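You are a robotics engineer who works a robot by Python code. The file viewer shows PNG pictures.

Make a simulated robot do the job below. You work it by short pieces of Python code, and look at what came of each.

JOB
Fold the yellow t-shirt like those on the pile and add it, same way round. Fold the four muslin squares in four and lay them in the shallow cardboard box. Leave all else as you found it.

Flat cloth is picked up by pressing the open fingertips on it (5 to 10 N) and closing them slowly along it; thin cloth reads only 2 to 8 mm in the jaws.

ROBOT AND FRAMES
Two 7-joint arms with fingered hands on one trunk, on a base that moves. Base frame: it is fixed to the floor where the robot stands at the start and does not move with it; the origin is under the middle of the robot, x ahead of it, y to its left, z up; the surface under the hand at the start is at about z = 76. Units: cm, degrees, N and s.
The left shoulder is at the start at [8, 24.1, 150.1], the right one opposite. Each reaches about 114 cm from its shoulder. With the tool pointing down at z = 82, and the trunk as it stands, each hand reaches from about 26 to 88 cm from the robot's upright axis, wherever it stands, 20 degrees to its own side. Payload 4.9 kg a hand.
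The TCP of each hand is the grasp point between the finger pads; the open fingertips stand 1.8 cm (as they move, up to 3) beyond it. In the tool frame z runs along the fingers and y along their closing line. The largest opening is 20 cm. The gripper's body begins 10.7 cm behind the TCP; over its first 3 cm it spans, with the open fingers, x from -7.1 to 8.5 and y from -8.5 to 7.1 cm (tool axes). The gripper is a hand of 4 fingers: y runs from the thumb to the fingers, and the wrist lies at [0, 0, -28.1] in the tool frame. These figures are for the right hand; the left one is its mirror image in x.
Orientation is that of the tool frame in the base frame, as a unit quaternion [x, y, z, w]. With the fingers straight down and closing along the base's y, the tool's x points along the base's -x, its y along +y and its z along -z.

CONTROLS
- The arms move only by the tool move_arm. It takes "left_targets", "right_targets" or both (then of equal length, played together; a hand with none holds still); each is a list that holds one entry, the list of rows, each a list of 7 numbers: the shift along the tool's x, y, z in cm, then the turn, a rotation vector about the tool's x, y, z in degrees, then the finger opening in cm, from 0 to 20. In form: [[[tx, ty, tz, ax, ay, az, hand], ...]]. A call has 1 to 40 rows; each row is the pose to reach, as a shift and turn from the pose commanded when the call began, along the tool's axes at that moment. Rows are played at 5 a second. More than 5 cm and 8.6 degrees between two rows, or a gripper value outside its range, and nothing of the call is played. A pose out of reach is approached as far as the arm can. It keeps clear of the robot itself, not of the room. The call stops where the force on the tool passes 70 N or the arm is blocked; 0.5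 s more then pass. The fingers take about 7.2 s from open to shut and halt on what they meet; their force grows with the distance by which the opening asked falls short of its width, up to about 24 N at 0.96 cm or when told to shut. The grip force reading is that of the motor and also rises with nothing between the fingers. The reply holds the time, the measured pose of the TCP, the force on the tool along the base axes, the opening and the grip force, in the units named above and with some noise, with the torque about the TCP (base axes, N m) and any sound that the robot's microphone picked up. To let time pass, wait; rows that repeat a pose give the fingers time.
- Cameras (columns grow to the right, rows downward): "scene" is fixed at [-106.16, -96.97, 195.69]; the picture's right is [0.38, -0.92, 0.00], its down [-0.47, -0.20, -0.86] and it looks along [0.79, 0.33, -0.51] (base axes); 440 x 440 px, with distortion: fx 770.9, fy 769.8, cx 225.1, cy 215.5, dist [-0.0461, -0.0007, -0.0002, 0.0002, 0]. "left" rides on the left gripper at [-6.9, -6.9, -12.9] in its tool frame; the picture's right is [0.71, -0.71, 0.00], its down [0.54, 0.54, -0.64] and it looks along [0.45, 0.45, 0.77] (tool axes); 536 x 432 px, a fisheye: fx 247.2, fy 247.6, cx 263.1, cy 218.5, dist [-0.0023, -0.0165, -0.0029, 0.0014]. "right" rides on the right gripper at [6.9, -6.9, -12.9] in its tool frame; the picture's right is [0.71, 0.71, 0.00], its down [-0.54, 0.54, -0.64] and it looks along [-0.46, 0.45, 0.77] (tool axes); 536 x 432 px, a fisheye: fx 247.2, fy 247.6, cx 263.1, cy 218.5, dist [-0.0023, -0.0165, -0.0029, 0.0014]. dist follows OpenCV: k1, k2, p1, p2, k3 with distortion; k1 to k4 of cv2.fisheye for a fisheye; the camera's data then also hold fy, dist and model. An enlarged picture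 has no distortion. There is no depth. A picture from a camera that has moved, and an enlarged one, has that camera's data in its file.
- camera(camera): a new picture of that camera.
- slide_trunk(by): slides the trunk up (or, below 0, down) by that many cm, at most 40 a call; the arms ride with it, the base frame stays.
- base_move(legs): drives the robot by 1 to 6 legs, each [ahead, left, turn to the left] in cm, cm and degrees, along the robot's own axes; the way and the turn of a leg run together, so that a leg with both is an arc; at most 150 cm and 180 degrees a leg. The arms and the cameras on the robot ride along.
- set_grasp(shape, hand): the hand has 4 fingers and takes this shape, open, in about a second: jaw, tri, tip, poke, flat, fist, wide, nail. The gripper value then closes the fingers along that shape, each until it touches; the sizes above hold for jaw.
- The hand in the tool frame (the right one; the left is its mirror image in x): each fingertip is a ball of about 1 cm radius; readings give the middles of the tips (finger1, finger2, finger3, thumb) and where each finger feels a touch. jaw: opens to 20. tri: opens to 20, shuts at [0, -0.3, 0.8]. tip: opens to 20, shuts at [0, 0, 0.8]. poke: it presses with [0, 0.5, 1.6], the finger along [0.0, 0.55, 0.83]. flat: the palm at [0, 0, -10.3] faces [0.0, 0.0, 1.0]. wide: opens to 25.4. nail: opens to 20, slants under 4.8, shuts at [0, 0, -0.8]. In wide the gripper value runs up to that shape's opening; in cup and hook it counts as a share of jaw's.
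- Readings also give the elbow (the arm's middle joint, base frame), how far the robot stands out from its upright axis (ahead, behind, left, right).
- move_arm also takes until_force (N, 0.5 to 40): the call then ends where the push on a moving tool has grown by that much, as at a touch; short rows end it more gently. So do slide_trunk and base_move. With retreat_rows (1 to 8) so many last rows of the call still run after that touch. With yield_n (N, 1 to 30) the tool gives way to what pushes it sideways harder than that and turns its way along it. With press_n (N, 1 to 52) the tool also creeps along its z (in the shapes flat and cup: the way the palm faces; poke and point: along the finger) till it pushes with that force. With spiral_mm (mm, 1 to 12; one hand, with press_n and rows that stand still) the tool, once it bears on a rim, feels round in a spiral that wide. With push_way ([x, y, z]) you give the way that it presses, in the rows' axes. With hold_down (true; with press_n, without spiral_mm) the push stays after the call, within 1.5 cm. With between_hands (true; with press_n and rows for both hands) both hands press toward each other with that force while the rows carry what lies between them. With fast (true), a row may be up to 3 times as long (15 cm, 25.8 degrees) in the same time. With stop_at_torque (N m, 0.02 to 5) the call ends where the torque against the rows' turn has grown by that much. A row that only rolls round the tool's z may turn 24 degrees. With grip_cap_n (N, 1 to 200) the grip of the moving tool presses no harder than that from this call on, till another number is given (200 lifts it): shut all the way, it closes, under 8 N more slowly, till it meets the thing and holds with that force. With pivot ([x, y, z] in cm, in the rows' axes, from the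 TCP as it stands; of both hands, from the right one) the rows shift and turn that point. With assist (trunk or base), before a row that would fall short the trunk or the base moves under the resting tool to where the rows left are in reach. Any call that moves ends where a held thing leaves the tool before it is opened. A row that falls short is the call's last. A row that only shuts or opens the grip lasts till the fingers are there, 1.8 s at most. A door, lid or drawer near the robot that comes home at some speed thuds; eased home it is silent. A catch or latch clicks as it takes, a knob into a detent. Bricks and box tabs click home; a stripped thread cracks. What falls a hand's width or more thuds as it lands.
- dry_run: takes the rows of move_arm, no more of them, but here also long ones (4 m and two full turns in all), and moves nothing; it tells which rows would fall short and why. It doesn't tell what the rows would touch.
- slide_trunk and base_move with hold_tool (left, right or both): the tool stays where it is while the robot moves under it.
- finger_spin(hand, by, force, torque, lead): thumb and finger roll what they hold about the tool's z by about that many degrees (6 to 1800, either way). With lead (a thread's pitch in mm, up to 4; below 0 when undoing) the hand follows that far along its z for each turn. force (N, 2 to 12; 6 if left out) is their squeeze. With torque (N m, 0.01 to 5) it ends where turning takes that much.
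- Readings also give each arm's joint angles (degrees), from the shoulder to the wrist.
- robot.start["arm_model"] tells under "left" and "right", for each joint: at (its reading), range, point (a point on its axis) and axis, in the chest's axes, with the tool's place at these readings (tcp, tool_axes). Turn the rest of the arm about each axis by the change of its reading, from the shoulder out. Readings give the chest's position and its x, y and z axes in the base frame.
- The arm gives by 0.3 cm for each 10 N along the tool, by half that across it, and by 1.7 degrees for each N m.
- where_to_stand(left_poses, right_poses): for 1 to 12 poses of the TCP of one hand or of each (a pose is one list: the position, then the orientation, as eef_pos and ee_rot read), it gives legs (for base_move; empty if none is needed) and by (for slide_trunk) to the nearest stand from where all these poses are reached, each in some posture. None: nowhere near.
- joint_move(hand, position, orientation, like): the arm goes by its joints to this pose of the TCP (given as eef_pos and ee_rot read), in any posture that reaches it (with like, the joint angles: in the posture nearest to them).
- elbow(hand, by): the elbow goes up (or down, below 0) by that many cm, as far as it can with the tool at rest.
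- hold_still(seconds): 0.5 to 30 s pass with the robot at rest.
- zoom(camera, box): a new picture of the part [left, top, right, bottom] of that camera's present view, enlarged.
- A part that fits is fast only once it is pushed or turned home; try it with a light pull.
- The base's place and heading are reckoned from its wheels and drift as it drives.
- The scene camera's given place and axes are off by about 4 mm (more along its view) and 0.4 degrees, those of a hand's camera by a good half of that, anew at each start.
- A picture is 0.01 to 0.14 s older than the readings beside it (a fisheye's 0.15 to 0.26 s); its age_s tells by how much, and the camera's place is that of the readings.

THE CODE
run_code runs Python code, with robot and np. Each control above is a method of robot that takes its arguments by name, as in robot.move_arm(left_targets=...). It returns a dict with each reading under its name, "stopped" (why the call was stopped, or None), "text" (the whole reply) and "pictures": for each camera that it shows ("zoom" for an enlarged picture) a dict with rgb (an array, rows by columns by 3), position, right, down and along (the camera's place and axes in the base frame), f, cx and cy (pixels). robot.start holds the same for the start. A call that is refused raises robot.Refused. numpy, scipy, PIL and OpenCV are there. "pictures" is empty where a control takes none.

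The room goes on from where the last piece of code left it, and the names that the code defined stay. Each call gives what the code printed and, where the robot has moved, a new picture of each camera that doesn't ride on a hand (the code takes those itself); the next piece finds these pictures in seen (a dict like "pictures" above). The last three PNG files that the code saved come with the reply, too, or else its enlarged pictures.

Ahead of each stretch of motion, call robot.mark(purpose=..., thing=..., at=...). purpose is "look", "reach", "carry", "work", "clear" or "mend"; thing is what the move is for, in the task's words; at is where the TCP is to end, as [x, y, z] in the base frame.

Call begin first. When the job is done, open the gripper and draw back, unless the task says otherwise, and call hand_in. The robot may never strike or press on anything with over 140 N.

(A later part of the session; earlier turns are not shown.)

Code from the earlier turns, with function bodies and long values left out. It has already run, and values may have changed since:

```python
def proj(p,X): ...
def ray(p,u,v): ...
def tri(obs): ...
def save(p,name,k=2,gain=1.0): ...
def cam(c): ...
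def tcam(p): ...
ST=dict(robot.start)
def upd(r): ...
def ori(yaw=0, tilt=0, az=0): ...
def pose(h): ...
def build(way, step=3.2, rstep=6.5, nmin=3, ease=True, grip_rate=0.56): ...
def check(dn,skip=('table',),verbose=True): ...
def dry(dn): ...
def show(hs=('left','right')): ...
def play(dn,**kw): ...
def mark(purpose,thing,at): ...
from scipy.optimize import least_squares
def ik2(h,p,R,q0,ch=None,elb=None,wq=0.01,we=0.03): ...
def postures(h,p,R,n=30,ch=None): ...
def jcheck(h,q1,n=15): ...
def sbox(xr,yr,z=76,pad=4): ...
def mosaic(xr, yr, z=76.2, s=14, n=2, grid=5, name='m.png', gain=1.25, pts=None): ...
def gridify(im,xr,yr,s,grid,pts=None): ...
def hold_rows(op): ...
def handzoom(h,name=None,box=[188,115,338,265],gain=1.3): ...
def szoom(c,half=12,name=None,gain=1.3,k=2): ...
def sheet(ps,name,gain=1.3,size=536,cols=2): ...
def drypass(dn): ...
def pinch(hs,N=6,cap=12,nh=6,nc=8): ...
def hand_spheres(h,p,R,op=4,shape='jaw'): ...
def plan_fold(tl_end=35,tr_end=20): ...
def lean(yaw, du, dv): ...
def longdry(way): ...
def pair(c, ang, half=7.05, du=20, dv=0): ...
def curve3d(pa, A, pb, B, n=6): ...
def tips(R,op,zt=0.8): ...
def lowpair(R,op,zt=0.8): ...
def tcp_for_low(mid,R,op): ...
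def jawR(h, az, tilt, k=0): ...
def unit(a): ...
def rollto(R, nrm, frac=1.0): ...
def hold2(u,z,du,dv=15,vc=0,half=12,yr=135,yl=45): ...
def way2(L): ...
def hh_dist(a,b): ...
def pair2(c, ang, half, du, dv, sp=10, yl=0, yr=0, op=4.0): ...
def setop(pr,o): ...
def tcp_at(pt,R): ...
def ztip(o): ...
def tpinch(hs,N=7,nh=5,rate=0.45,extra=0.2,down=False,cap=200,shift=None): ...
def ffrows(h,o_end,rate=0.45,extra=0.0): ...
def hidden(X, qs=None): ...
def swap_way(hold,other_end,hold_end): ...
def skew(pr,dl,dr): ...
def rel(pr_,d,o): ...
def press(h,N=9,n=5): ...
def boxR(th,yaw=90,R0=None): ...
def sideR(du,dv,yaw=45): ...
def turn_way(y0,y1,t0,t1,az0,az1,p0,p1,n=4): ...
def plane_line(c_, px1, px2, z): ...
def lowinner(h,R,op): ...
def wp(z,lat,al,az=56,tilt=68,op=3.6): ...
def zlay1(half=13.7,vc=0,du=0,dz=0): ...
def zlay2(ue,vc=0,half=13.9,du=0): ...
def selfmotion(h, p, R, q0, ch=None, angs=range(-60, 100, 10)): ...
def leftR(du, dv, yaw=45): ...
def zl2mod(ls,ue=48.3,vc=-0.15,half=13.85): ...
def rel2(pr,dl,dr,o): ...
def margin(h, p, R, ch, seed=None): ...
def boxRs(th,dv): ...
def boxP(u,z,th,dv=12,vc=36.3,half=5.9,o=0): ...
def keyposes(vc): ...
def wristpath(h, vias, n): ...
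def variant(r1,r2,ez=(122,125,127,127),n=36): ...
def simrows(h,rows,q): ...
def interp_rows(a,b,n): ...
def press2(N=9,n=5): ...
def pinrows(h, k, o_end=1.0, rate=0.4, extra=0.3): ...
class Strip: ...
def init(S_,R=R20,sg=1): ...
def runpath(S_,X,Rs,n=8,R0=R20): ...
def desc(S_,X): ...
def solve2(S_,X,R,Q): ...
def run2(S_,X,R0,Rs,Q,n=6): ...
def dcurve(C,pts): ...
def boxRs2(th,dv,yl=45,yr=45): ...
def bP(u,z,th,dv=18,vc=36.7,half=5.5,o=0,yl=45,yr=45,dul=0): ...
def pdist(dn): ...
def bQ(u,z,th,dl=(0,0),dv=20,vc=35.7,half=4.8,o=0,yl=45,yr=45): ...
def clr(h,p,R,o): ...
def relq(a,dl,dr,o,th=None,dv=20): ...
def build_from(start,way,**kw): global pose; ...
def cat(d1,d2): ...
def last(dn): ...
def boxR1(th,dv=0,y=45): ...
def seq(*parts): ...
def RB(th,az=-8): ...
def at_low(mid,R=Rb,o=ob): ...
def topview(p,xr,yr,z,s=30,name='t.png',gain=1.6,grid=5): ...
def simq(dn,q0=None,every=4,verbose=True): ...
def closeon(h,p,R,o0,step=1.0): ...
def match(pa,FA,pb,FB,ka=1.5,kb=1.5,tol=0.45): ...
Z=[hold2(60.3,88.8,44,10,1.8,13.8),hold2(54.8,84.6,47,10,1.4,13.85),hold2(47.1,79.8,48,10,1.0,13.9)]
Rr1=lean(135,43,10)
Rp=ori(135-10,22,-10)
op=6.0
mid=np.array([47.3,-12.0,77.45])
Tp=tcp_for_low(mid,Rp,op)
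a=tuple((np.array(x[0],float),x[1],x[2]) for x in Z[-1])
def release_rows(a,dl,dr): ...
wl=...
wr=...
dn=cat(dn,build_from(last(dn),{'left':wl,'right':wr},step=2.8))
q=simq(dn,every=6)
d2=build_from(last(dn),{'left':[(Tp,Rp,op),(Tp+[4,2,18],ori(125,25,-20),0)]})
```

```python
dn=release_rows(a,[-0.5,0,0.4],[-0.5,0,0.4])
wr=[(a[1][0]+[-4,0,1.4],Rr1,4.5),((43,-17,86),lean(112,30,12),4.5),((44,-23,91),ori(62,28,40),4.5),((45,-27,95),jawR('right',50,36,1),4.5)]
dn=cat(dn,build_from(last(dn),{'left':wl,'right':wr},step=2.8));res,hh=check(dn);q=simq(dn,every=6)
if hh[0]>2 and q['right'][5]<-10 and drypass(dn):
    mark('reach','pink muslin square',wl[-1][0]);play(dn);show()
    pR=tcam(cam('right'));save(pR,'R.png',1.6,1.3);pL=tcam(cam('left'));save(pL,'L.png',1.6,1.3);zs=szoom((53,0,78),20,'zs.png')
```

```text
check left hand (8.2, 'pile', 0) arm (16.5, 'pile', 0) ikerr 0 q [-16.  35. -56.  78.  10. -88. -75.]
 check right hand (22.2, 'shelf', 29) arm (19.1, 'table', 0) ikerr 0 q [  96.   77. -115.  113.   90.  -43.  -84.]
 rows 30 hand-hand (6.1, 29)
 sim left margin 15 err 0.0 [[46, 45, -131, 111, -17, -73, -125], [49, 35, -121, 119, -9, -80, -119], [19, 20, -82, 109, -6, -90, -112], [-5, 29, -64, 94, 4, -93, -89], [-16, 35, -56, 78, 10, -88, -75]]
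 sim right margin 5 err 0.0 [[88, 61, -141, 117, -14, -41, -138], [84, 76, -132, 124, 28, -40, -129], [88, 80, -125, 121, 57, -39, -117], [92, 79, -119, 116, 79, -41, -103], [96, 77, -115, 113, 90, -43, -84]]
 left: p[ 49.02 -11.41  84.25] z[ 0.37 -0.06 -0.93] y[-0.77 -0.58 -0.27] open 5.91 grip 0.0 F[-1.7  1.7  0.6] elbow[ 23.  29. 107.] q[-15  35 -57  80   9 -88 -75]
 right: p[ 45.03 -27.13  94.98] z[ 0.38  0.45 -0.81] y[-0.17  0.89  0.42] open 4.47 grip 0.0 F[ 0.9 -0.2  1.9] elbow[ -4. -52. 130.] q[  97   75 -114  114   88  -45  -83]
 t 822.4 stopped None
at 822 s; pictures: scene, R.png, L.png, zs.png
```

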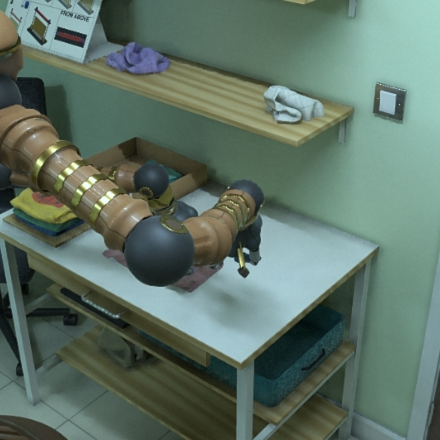

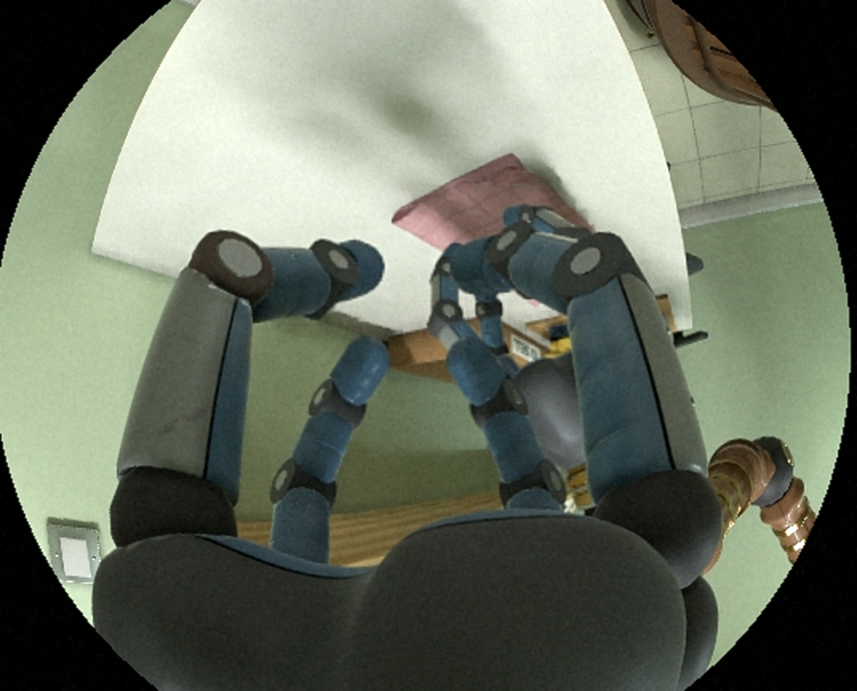

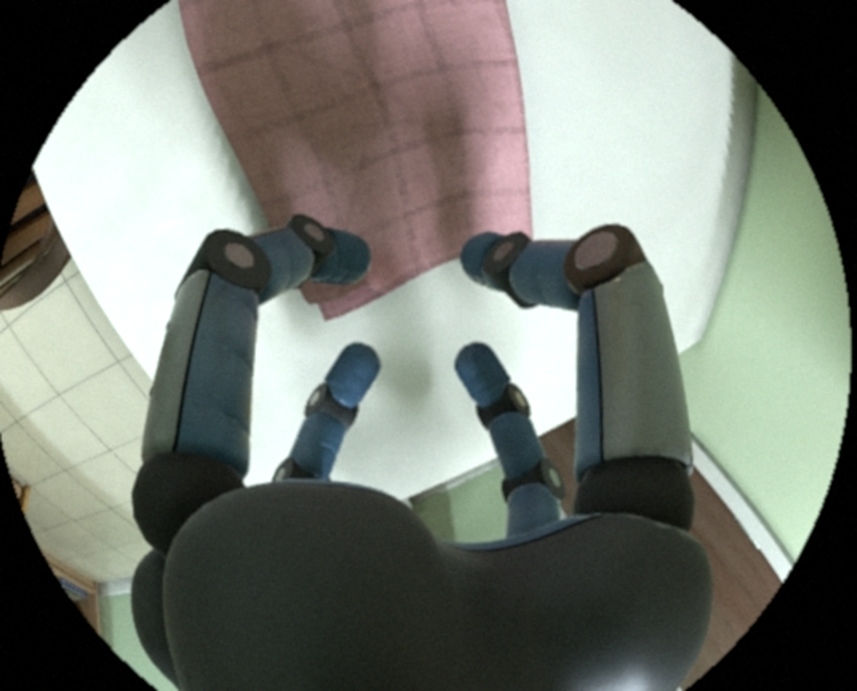

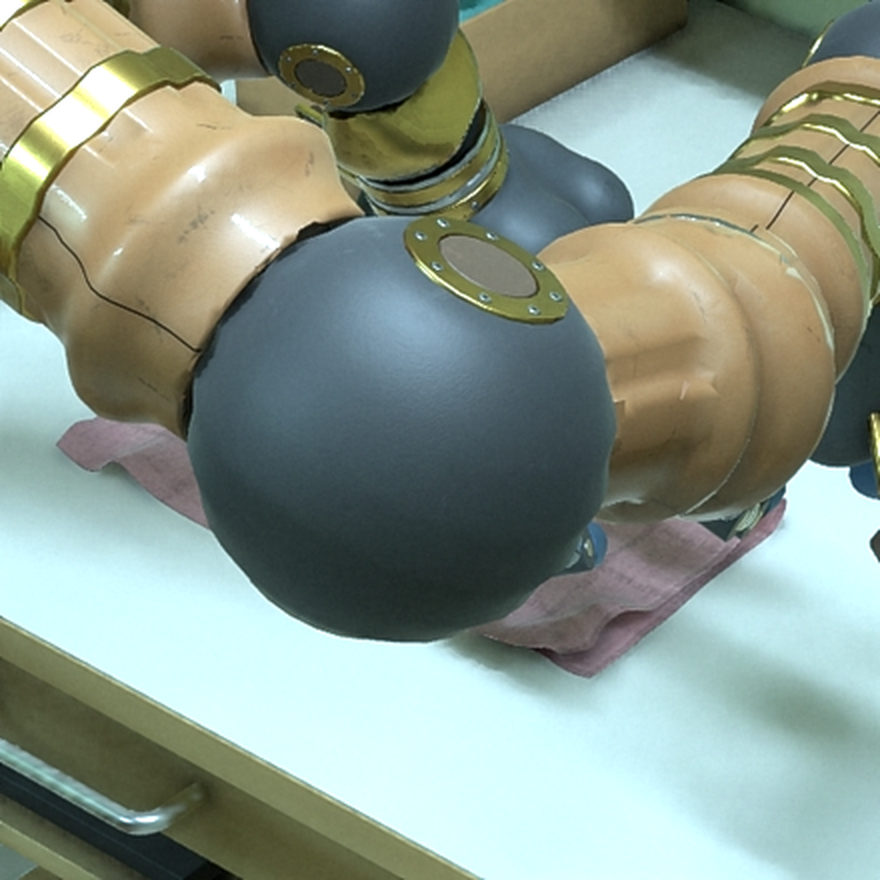

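```python
zl=handzoom('left',None,box=[150,110,290,250]);topview(zl,(40,56),(-20,-4),76.5,s=50,gain=1.4,grid=1)
zr=handzoom('right','zr.png',box=[235,70,385,220],gain=1.4)
topview(pL,(40,66),(-20,20),76.5,s=20,gain=1.3,name='t2.png')
```

```text
at 822 s; pictures: t.png, zr.png, t2.png
```

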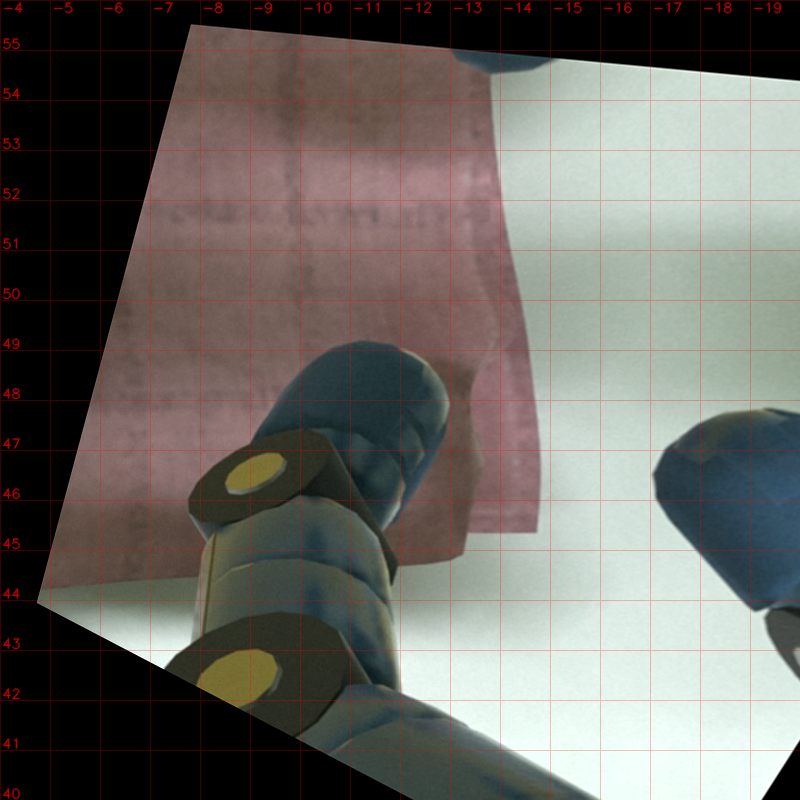

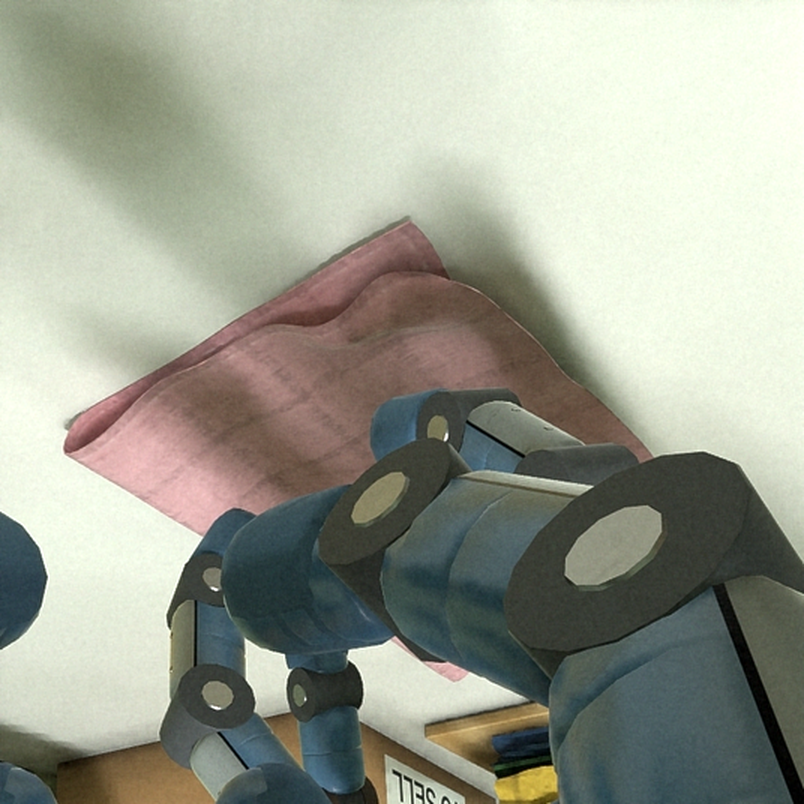

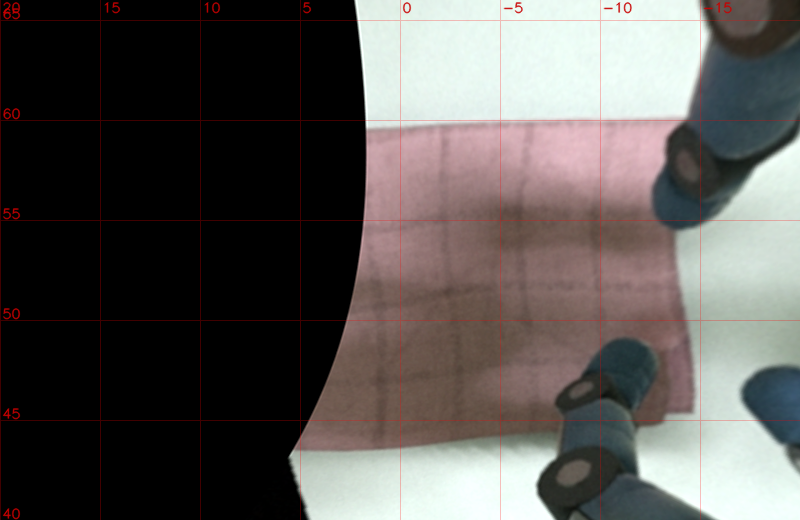

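```python
mid=np.array([47.45,-11.3,77.5]);Tp=tcp_for_low(mid,Rp,op)
dn=build({'left':[(Tp,Rp,op)]},step=1.8)
mark('reach','pink muslin square',Tp);play(dn)
press('left',22,5)
zl=handzoom('left','zl.png',gain=1.5)
```

```text
left: p[ 49.75 -11.86  78.66] z[ 0.36 -0.07 -0.93] y[-0.77 -0.58 -0.26] open 5.94 grip 0.1 F[-5.8  2.9 21.6] elbow[ 23.  28. 107.] q[-17  35 -56  71  10 -80 -75]
 t 825.5 stopped None
  tips [[48.3, -8.85, 77.15], [47.27, -14.11, 77.15], [52.09, -15.12, 79.02], [53.02, -9.63, 78.92]]
at 825 s; pictures: scene, zl.png
```

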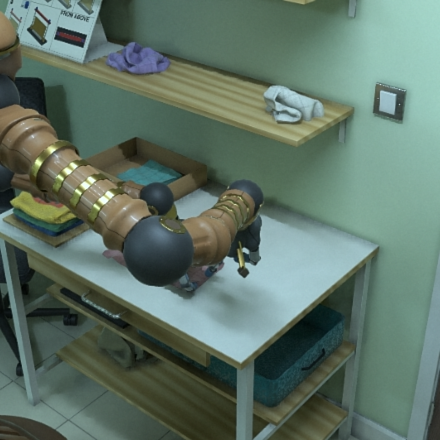

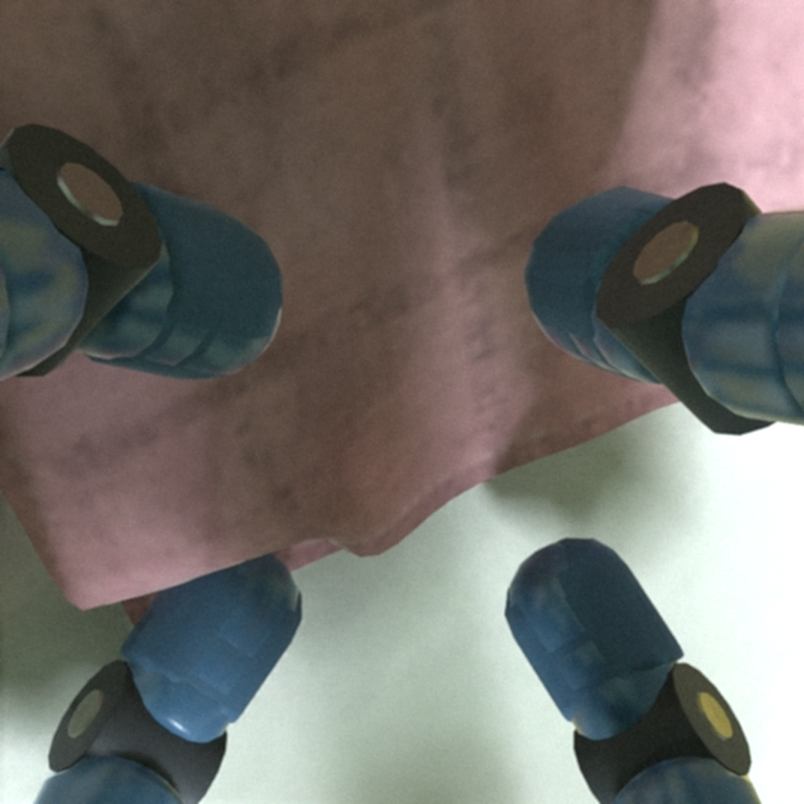

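```python
rows=ffrows('left',1.3,rate=0.45,extra=0.35);rows+=[(rows[-1][0],rows[-1][1],0)]*2
play({'left':rows});show(['left'])
p,R=pose('left');dn=build({'left':[(p+[0,0.3,6],R,0)]},step=1.5);mark('work','pink muslin square',p+[0,0.3,6]);play(dn);show(['left'])
zl=handzoom('left','zl.png',gain=1.6);zr=handzoom('right','zr.png',box=[235,70,385,220],gain=1.4)
```

```text
left: p[ 48.44 -11.65  77.28] z[ 0.37 -0.07 -0.92] y[-0.77 -0.58 -0.26] open 3.03 grip 23.8 F[ 0.   0.2 13.1] elbow[ 21.  29. 106.] q[-17  32 -57  72   8 -79 -74]
 t 828.2 stopped None
 left: p[ 48.29 -11.22  82.69] z[ 0.37 -0.07 -0.93] y[-0.77 -0.58 -0.26] open 2.52 grip 23.7 F[-1.   0.7  0. ] elbow[ 22.  30. 107.] q[-15  33 -57  80   8 -87 -75]
 t 830.0 stopped None
at 830 s; pictures: scene, zl.png, zr.png
```

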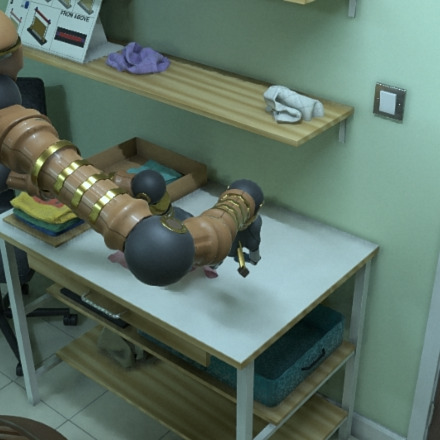

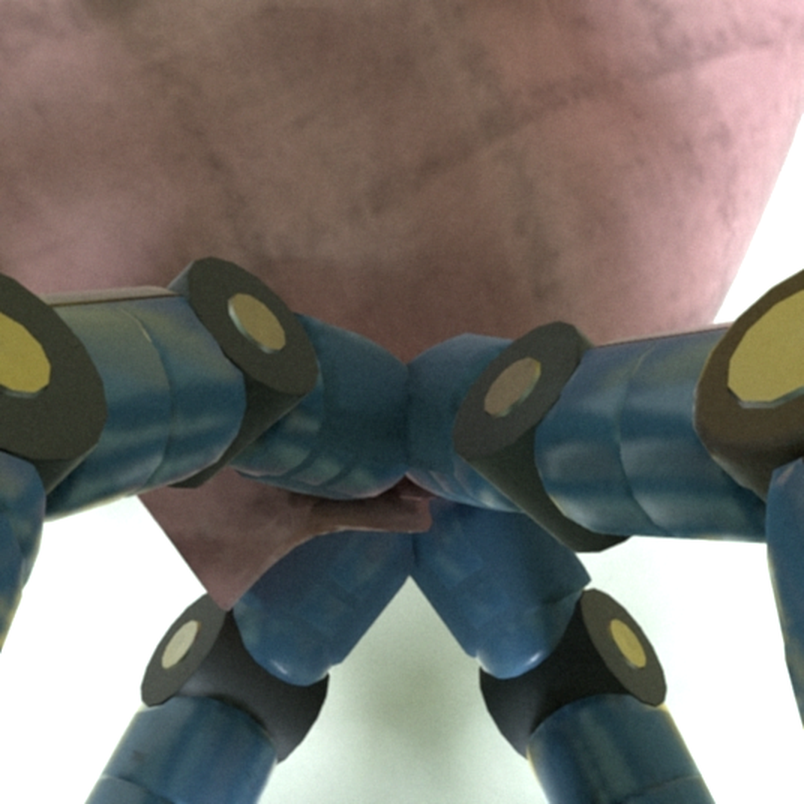

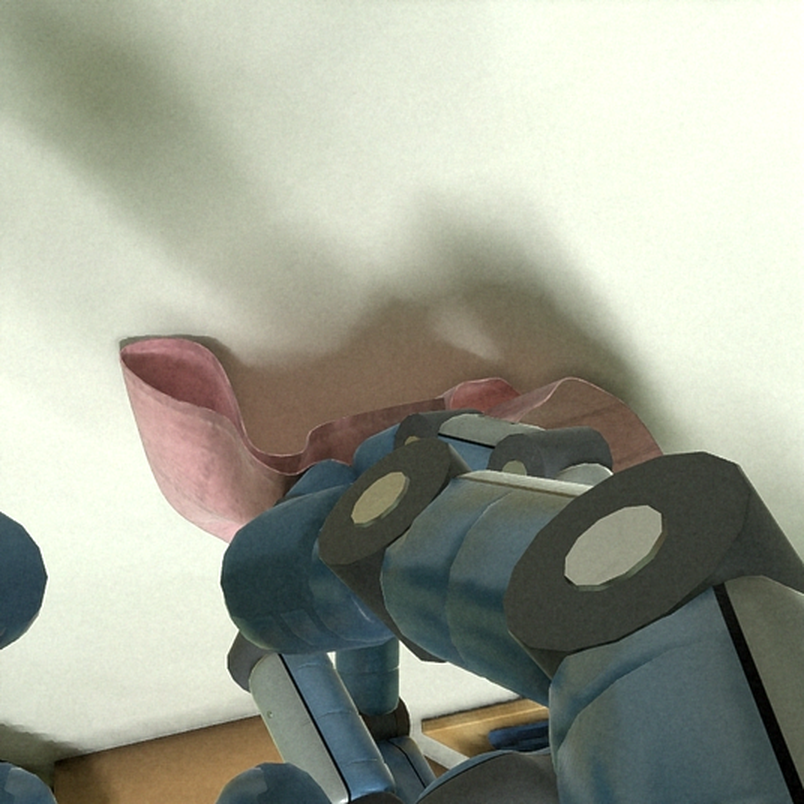

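```python
p,R=pose('left');R2=ori(122,28,-14)
dn=build({'left':[((49,-10,90),R,0),((50.5,-7.5,98.5),R2,0)]},step=1.8);res,hh=check(dn);simq(dn,every=50)
if hh[0]>2 and drypass(dn):
    mark('work','pink muslin square',dn['left'][-1][0]);play(dn);upd(robot.hold_still(seconds=0.6));show(['left'])
    pR=tcam(cam('right'));save(pR,'R.png',1.6,1.3);pL=tcam(cam('left'));save(pL,'L.png',1.6,1.3);zs=szoom((53,-5,88),16,'zs.png')
```

```text
check left hand (17.5, 'shelf', 11) arm (20.5, 'pile', 11) ikerr 0 q [  -8.   36.  -56.   98.    9. -100.  -81.]
 rows 12 hand-hand (6.3, 0)
 sim left margin 15 err 0.0 [[-8, 36, -56, 98, 9, -100, -81]]
 left: p[50.49 -7.45 98.52] z[ 0.45 -0.11 -0.89] y[-0.77 -0.55 -0.32] open 2.49 grip 23.7 F[-1.5  2.4 -0.1] elbow[ 25.  32. 108.] q[  -8   36  -56   99    9 -101  -82]
 t 833.6 stopped None
at 834 s; pictures: scene, R.png, L.png, zs.png
```

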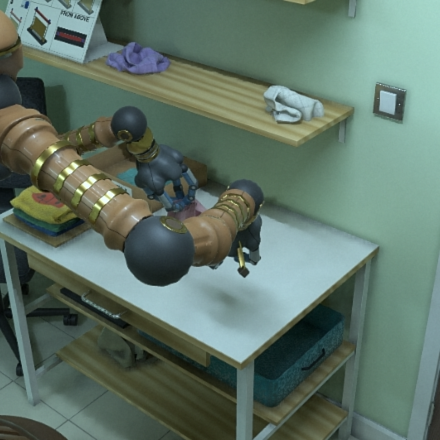

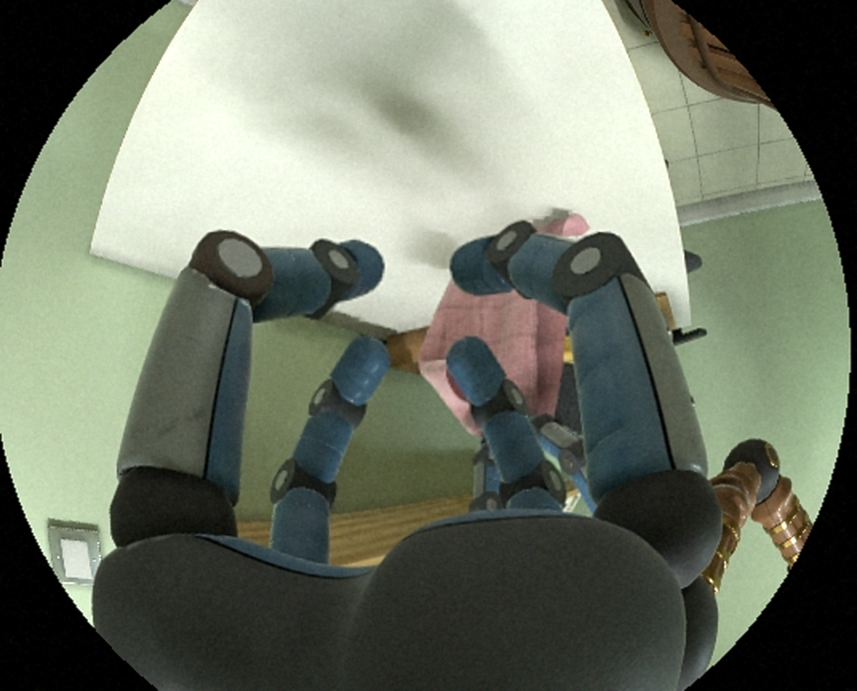

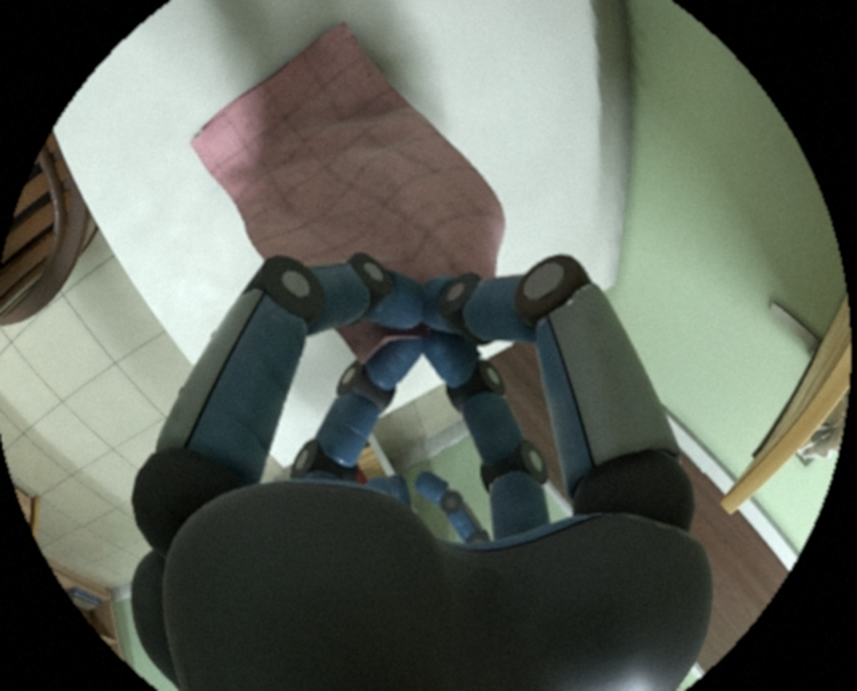

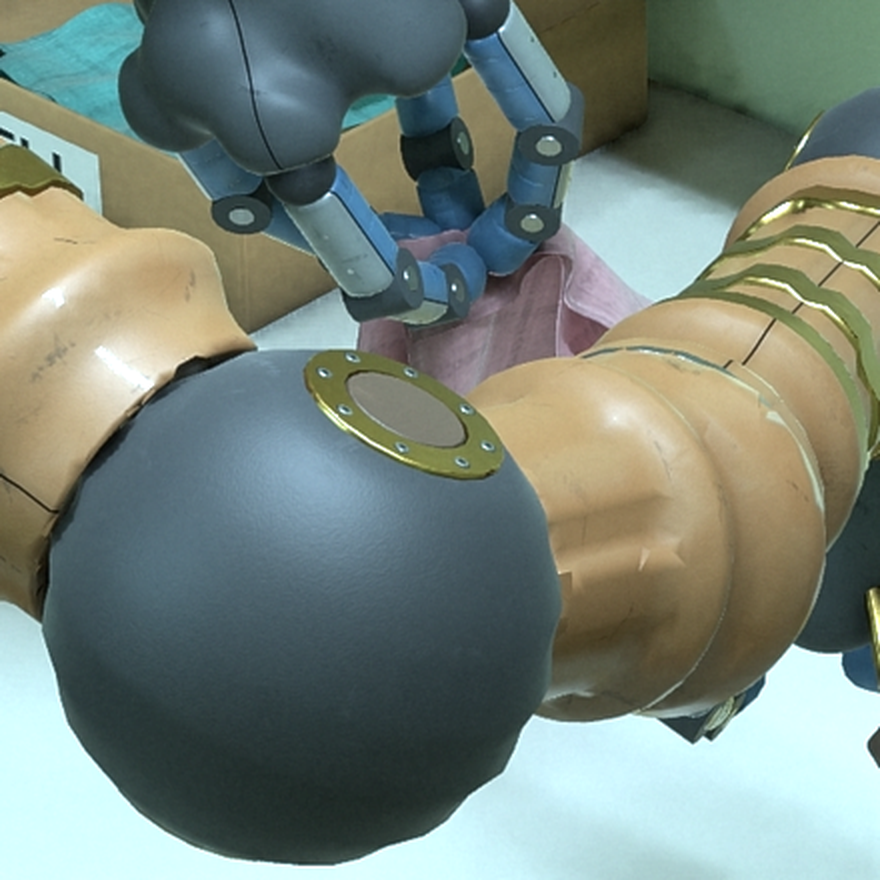

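```python
zr=handzoom('right','zr.png',box=[245,175,355,285],gain=1.5)
zs=szoom((54,-8,95),6,'zs.png',1.5)
zl=handzoom('left','zl.png',box=[230,110,350,230],gain=1.7)
```

```text
at 834 s; pictures: zr.png, zs.png, zl.png
```

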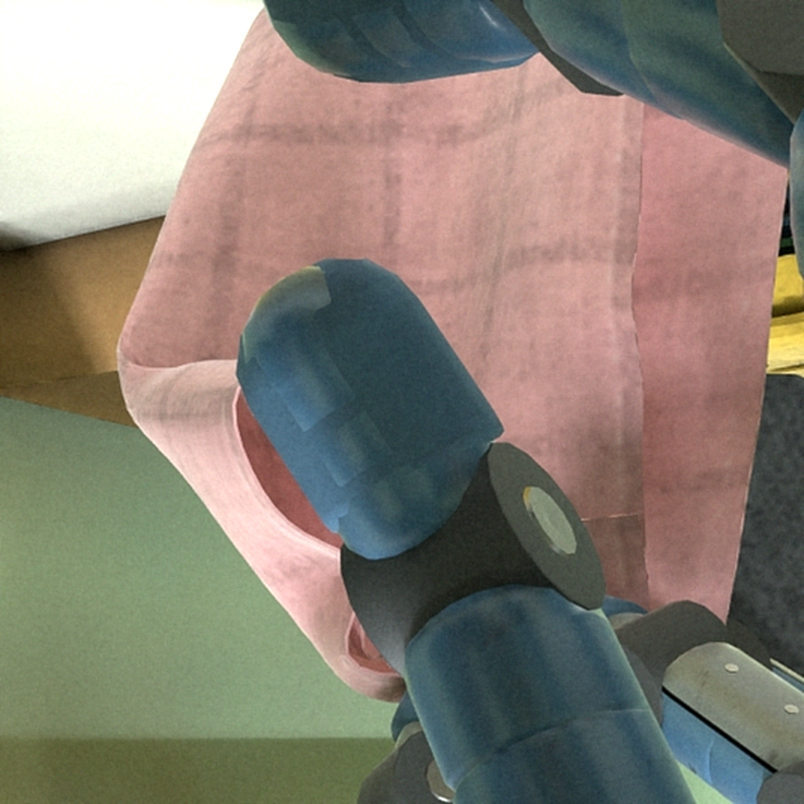

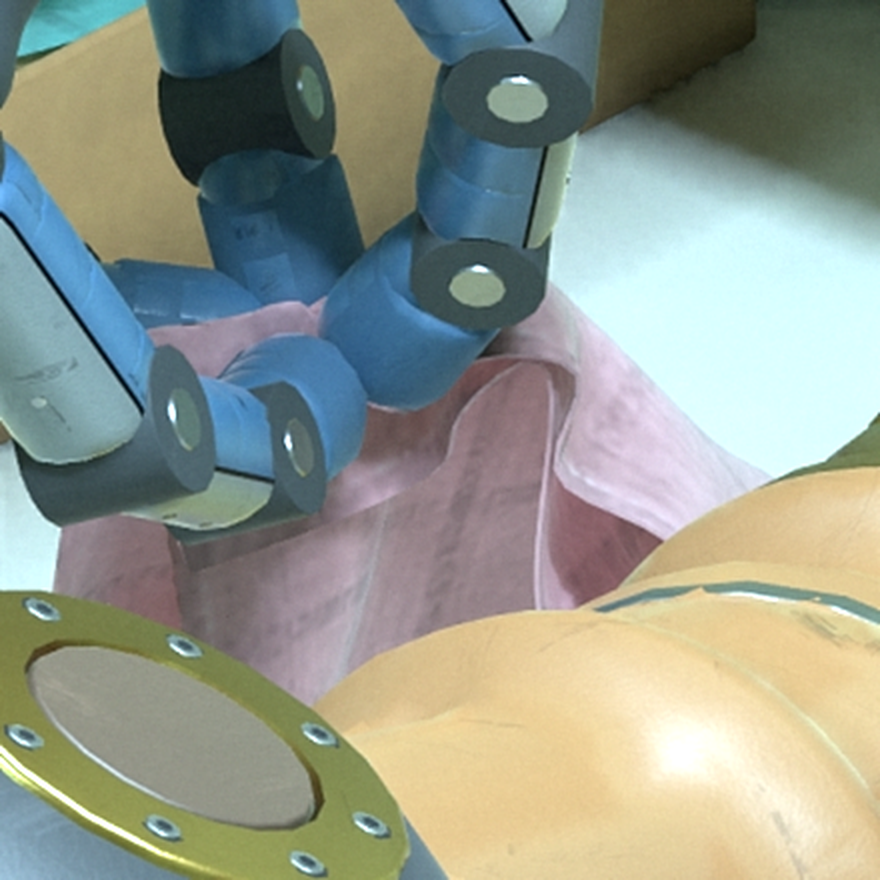

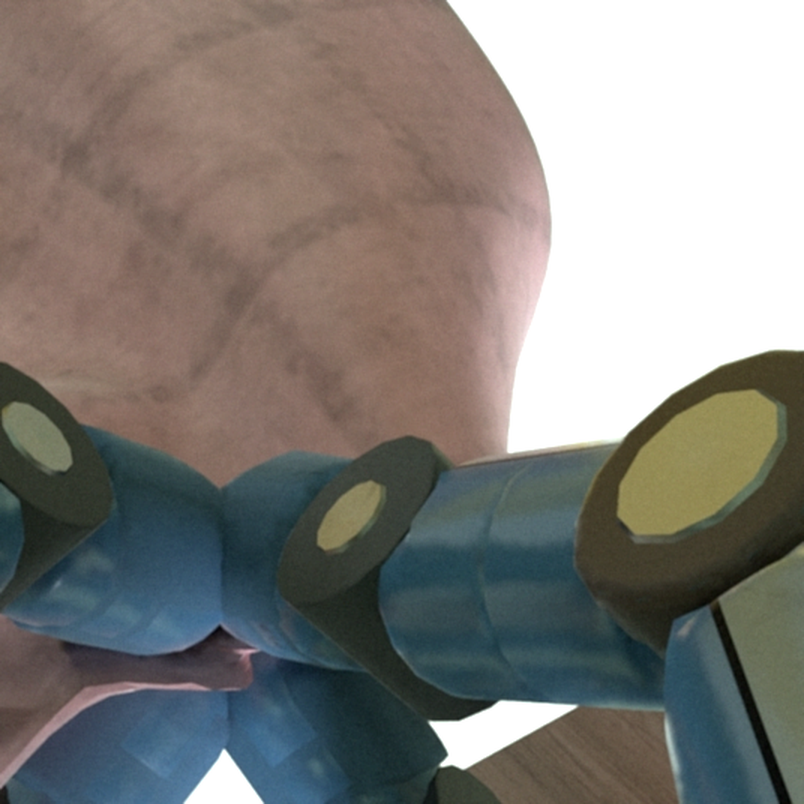

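```python
k=1.5
print('ridge end',tri([(zr,120/k,360/k),(zl,550/k,215/k)]))
print('outer layer edge');curve3d(zs,np.array([(575,385),(558,450),(575,490),(620,520),(665,540)])/2,zr,np.array([(365,665),(348,640),(350,600),(338,552),(290,520),(250,455),(236,410),(242,385)])/k,5)
for uv in [(245,365),(180,366),(250,455)]:
    o,d=ray(zr,uv[0]/k,uv[1]/k);print(uv,[(o+d*(v-o[1])/d[1]).round(1).tolist() for v in (-12,-10,-8,-6)])
```

```text
ridge end (array([60.3 , -9.14, 91.11]), [0.15, 0.15])
outer layer edge
[288. 192.] 13 (array([ 52.69, -11.49,  97.98]), [0.13, 0.13])
[281. 218.] 134 (array([59.46, -5.42, 91.92]), [0.03, 0.03])
[287. 243.] 59 (array([ 53.1 , -11.21,  96.08]), [0.02, 0.02])
[308. 259.] 136 (array([57.44, -8.25, 92.47]), [0.03, 0.03])
[332. 270.] 13 (array([ 50.01, -15.57,  98.2 ]), [0.04, 0.04])
(245, 365) [[54.5, -12.0, 92.4], [55.9, -10.0, 91.9], [57.3, -8.0, 91.3], [58.8, -6.0, 90.8]]
(180, 366) [[56.1, -12.0, 92.2], [57.7, -10.0, 91.7], [59.3, -8.0, 91.1], [60.8, -6.0, 90.6]]
(250, 455) [[54.4, -12.0, 94.3], [55.8, -10.0, 93.9], [57.3, -8.0, 93.5], [58.7, -6.0, 93.1]]
at 834 s; pictures: none, as the robot has not moved
```

```python
pl=np.array((50.5,-7.5,98.5));Rl=ori(127,42,-68)
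pr=np.array((52,-22,94.5));Rr=jawR('right',68,60,1)
dn=build({'left':[(pl,Rl,0)],'right':[(pr,Rr,4.8)]},step=1.5,rstep=4.5);res,hh=check(dn);q=simq(dn,every=50)
if hh[0]>2 and drypass(dn):
    mark('reach','pink muslin square',pr);play(dn);upd(robot.hold_still(seconds=0.6));show()
    zr=handzoom('right','zr.png',box=[188,115,338,265],gain=1.5);pL=tcam(cam('left'));save(pL,'L.png',1.6,1.3);zs=szoom((55,-8,93),10,'zs.png')
```

```text
check left hand (16.7, 'shelf', 8) arm (20.1, 'pile', 2) ikerr 0 q [  4.  23. -46. 104.  31. -79. -92.]
 check right hand (17.4, 'shelf', 9) arm (26.5, 'shelf', 9) ikerr 0 q [  89.   57. -101.   89.  118.  -60. -129.]
 rows 10 hand-hand (9.4, 9)
 sim left margin 16 err 0.0 [[4, 23, -46, 104, 31, -79, -92]]
 sim right margin 10 err 0.0 [[89, 57, -101, 89, 118, -60, -129]]
 left: p[50.5  -7.51 98.48] z[ 0.25 -0.62 -0.74] y[-0.83 -0.54  0.17] open 2.46 grip 24.5 F[-2.2  2.4 -0.1] elbow[ 17.  38. 103.] q[  4  22 -47 105  31 -79 -92]
 right: p[ 52.02 -22.06  94.47] z[ 0.33  0.8  -0.5 ] y[-0.52  0.6   0.61] open 4.62 grip 0.1 F[1.9 0.2 1.7] elbow[  2. -46. 118.] q[  90   57 -102   90  118  -60 -129]
 t 836.8 stopped None
at 837 s; pictures: scene, zr.png, L.png, zs.png
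```

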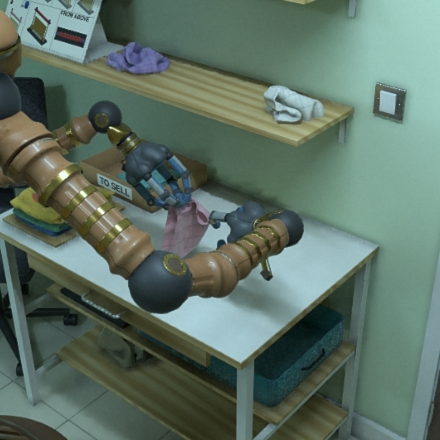

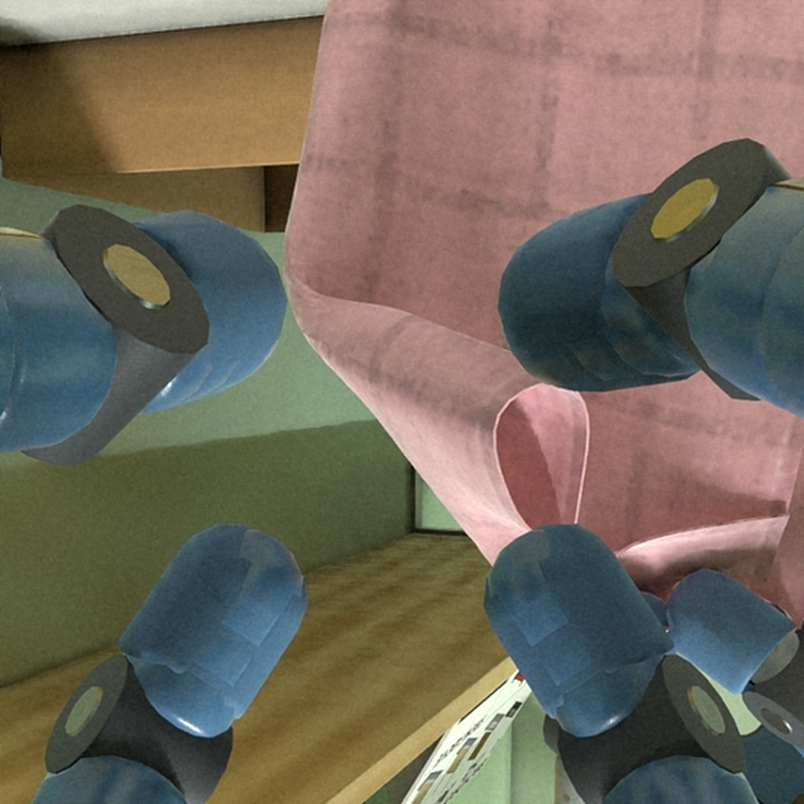

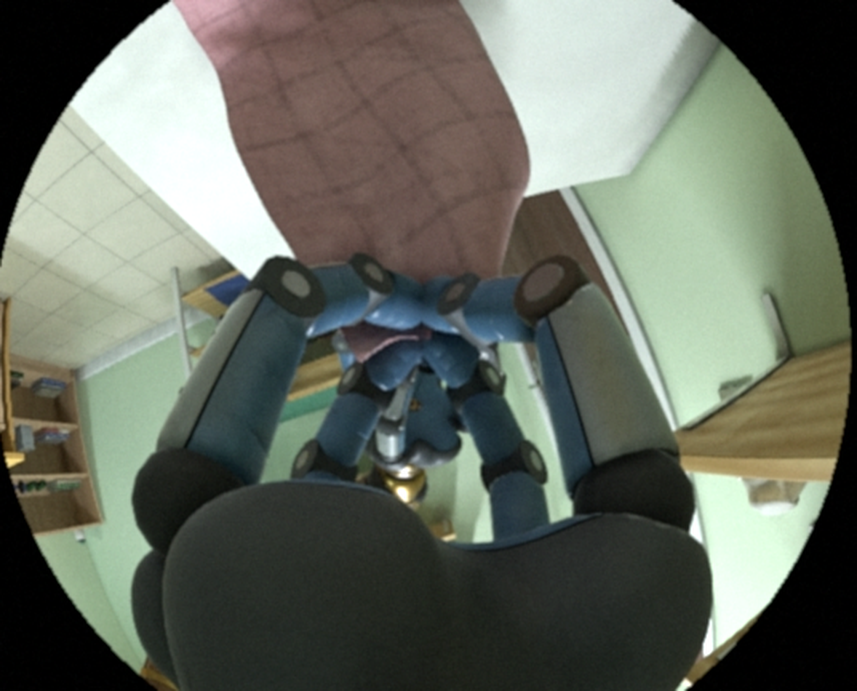

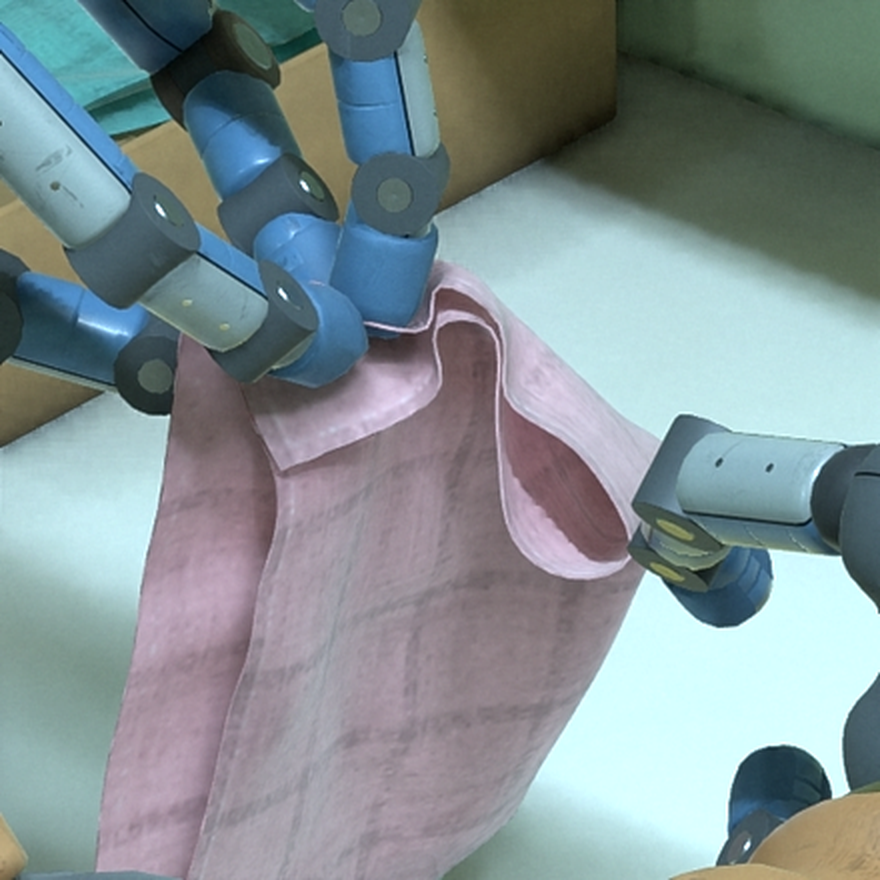

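```python
print('loop');curve3d(zs,np.array([(497,400),(503,500),(525,555),(575,578),(615,570),(630,545),(605,490),(560,440),(510,405)])/2,zr,np.array([(578,525),(587,440),(580,400),(548,385),(515,397),(497,430),(500,475),(525,525)])/k,9)
print('ridge end',tri([(zr,287/k,280/k),(pL,529/1.6,175/1.6)]))
for a_,b_ in [((575,578),(575,395)),((615,570),(545,385)),((630,540),(510,402))]: print(tri([(zs,a_[0]/2,a_[1]/2),(zr,b_[0]/k,b_[1]/k)]))
```

```text
loop
[248. 200.] 123 (array([ 54.43, -10.04,  95.22]), [0.01, 0.01])
[250. 230.] 7 (array([ 51.93, -12.3 ,  95.69]), [0.01, 0.01])
[255. 258.] 78 (array([ 53.22, -11.41,  93.24]), [0.01, 0.01])
[271. 281.] 67 (array([ 52.24, -13.17,  93.17]), [0.01, 0.01])
[298. 287.] 25 (array([ 51.01, -15.84,  94.49]), [0.01, 0.01])
[313. 267.] 115 (array([ 52.84, -15.12,  94.35]), [0.01, 0.01])
[299. 241.] 149 (array([ 52.42, -14.71,  95.74]), [0.01, 0.01])
[279. 219.] 149 (array([ 52.92, -13.11,  96.  ]), [0.05, 0.05])
[255. 202.] 135 (array([ 53.87, -10.91,  95.67]), [0.01, 0.01])
ridge end (array([ 59.78, -10.58,  90.87]), [0.15, 0.15])
(array([ 51.7 , -14.46,  93.35]), [0.18, 0.18])
(array([ 52.3 , -14.96,  93.28]), [0.37, 0.37])
(array([ 53.06, -14.74,  93.62]), [0.38, 0.38])
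at 837 s; pictures: none, as the robot has not moved
```

```python
for a_,b_ in [((567,515),(542,440)),((503,400),(560,560)),((281,470),(787,516))]: print(tri([(zs,a_[0]/2,a_[1]/2),(zr,b_[0]/k,b_[1]/k)]))
# fit a smooth 3D loop to both outlines
def fitcurve(views,X0,n=12):
    def dens(Pl,m=200):
        Pl=np.array(Pl,float);s=np.r_[0,np.cumsum(np.linalg.norm(np.diff(Pl,axis=0),axis=1))];t=np.linspace(0,s[-1],m);return np.stack([np.interp(t,s,Pl[:,j]) for j in range(Pl.shape[1])],1)
    V=[(p,dens(Pl,24)) for p,Pl in views];X0=dens(X0,n)
    def f(x):
        X=x.reshape(-1,3);Xd=dens(X,160);r=[]
        for p,Q in V:
            U=proj(p,Xd);sc=np.linalg.norm(X.mean(0)-p['position'])/p['f'];r+=list(np.linalg.norm(Q[:,None]-U[None],axis=2).min(1)*sc)
        return np.r_[r,0.12*np.diff(X,2,axis=0).ravel(),0.02*(X-X0).ravel()]
    s=least_squares(f,X0.ravel(),max_nfev=60,diff_step=1e-3);return s.x.reshape(-1,3),np.abs(s.fun[:48]).max()
Xl,e=fitcurve([(zs,np.array([(499,430),(503,500),(525,555),(575,578),(615,570),(630,545),(605,490),(560,440)])/2),(zr,np.array([(578,525),(587,440),(580,400),(548,385),(515,397),(497,430),(500,475),(525,525)])/k)],[(52.5,-11,96),(52,-13,94),(52.3,-14.8,93.2),(53.3,-14.5,94.3),(53.3,-12,96)])
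print(Xl.round(1),e)
```

```text
(array([ 52.56, -13.54,  94.26]), [0.15, 0.15])
(array([ 52.41, -11.98,  96.86]), [0.01, 0.01])
(array([48.02, -9.23, 96.03]), [0.04, 0.04])
[[ 52.2 -11.6  97.3]
 [ 52.  -12.2  96.2]
 [ 51.8 -12.4  95.1]
 [ 51.7 -12.8  94.2]
 [ 51.8 -13.2  93.4]
 [ 52.3 -13.9  93.1]
 [ 52.6 -14.6  93.2]
 [ 52.8 -15.1  93.7]
 [ 52.8 -15.1  94.4]
 [ 52.8 -14.7  95.1]
 [ 52.7 -14.   95.7]
 [ 52.8 -12.8  96.3]] 0.07509999866127896
at 837 s; pictures: none, as the robot has not moved
```

```python
M=np.array([52.5,-14.4,93.2]);cr=unit(np.array([0.85,0.44,-0.27]));up=unit(np.array([0,0.55,0.83]))
P=M+2.1*cr+1.8*up;R=jawR('right',36,72,0.68);ax=R.apply([0,0,1]);T=P-0.8*ax;o=5.6
w=[(T-5.5*cr+[0,-3.5,-0.3],jawR('right',48,68,0.8),o),(T-4.5*cr,R,o),(T,R,o)]
dn=build({'right':w},step=1.3);res,hh=check(dn);simq(dn,every=50);print((T+tips(R,o)).round(1));print([r[0].round(1).tolist() for r in dn['right']])
if hh[0]>0.8 and drypass(dn):
    mark('reach','pink muslin square',T);play(dn);upd(robot.hold_still(seconds=0.5));show()
    zr=handzoom('right','zr.png',gain=1.5);zs=szoom((53,-10,94),8,'zs.png')
```

```text
check right hand (17.8, 'shelf', 0) arm (23.1, 'table', 12) ikerr 0.3 q [  98.   56. -124.  110.  109.   -8. -140.]
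 rows 13 hand-hand (0.3, 11)
 sim right margin 1 err 0.3 [[98, 56, -124, 110, 109, -8, -140]]
[[ 52.8 -12.3  90.7]
 [ 52.4  -9.3  95.1]
 [ 55.8 -12.7  97.6]
 [ 56.2 -15.6  93.1]]
[[51.4, -21.7, 94.7], [50.3, -21.0, 95.1], [49.5, -20.2, 95.4], [49.0, -19.3, 95.5], [49.0, -18.4, 95.6], [49.2, -17.2, 95.6], [49.4, -16.0, 95.6], [49.8, -15.0, 95.6], [50.3, -14.3, 95.5], [51.2, -13.7, 95.3], [52.3, -13.2, 94.9], [53.2, -13.0, 94.5], [53.7, -12.9, 94.4]]
at 837 s; pictures: none, as the robot has not moved
```

```python
pl,Rl=pose('left')
for az in (40,48,56):
  for t in (66,74,82):
    for kk in (0.55,0.7,0.9):
        R=jawR('right',az,t,kk);P=M+2.1*cr+1.6*up;T=P-0.8*R.apply([0,0,1])
        d=hh_dist((pl,Rl,2.4),(T,R,5.4))
        if d>0.9:
            q,e=simrows('right',build({'right':[(T,R,5.4)]},step=1.3)['right'],ST['right_joint angles']);print(az,t,kk,d,np.round(q),e)
```

```text
40 74 0.55 1.2 [ 106.   45. -117.  106.  105.  -26. -157.] 0.0
40 82 0.55 1.6 [ 106.   38. -118.  102.  119.  -32. -171.] 6.6
48 66 0.55 1.1 [ 100.   47. -110.  105.   97.  -37. -147.] 0.0
48 74 0.55 1.5 [ 105.   39. -109.  101.  106.  -43. -162.] 0.0
48 82 0.55 1.8 [ 106.   32. -108.   96.  114.  -48. -171.] 3.4
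56 66 0.55 1.6 [  95.   46. -105.  100.  104.  -47. -157.] 0.0
56 74 0.55 1.9 [  99.   39. -103.   96.  111.  -52. -167.] 0.0
56 74 0.7 1.0 [  98.   41. -104.   96.  113.  -50. -155.] 0.0
56 82 0.55 2.2 [ 102.   23.  -90.   90.  104.  -68. -171.] 0.6
56 82 0.7 1.3 [ 100.   35. -101.   90.  119.  -56. -164.] 0.0
at 837 s; pictures: none, as the robot has not moved
```

```python
R=jawR('right',48,68,0.56);P=M+2.1*cr+1.6*up;T=P-0.8*R.apply([0,0,1]);o=5.5
w=[(T-4.8*cr+[0,-3.5,-0.3],jawR('right',55,66,0.7),o),(T-4.0*cr+[0,-0.2,0],R,o),(T,R,o)]
dn=build({'right':w},step=1.3);res,hh=check(dn);simq(dn,every=50);print((T+tips(R,o)).round(1))
if hh[0]>0.8 and drypass(dn):
    mark('reach','pink muslin square',T);play(dn);upd(robot.hold_still(seconds=0.5));show()
    zr=handzoom('right','zr.png',gain=1.5);zs=szoom((53,-10,94),8,'zs.png')
```

```text
check right hand (17.7, 'shelf', 0) arm (24.8, 'table', 11) ikerr 0.1 q [ 100.   47. -111.  104.  101.  -36. -151.]
 rows 12 hand-hand (1.9, 11)
 sim right margin 1 err 0.1 [[100, 47, -111, 104, 101, -36, -151]]
[[ 53.1 -13.4  90.5]
 [ 51.6 -10.   94.3]
 [ 55.5 -11.8  97.4]
 [ 57.  -15.2  93.6]]
 left: p[50.5  -7.51 98.47] z[ 0.25 -0.62 -0.74] y[-0.83 -0.54  0.17] open 2.46 grip 24.0 F[-2.6  1.5  0.8] elbow[ 17.  38. 103.] q[  4  22 -47 105  31 -79 -92]
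 right: p[ 53.82 -13.08  94.27] z[ 0.62  0.69 -0.38] y[-0.71  0.69  0.09] open 5.34 grip 0.0 F[ 3.2 -0.8  3. ] elbow[ -4. -42. 112.] q[  99   49 -113  105  103  -34 -151]
 t 840.2 stopped None
at 840 s; pictures: scene, zr.png, zs.png
```

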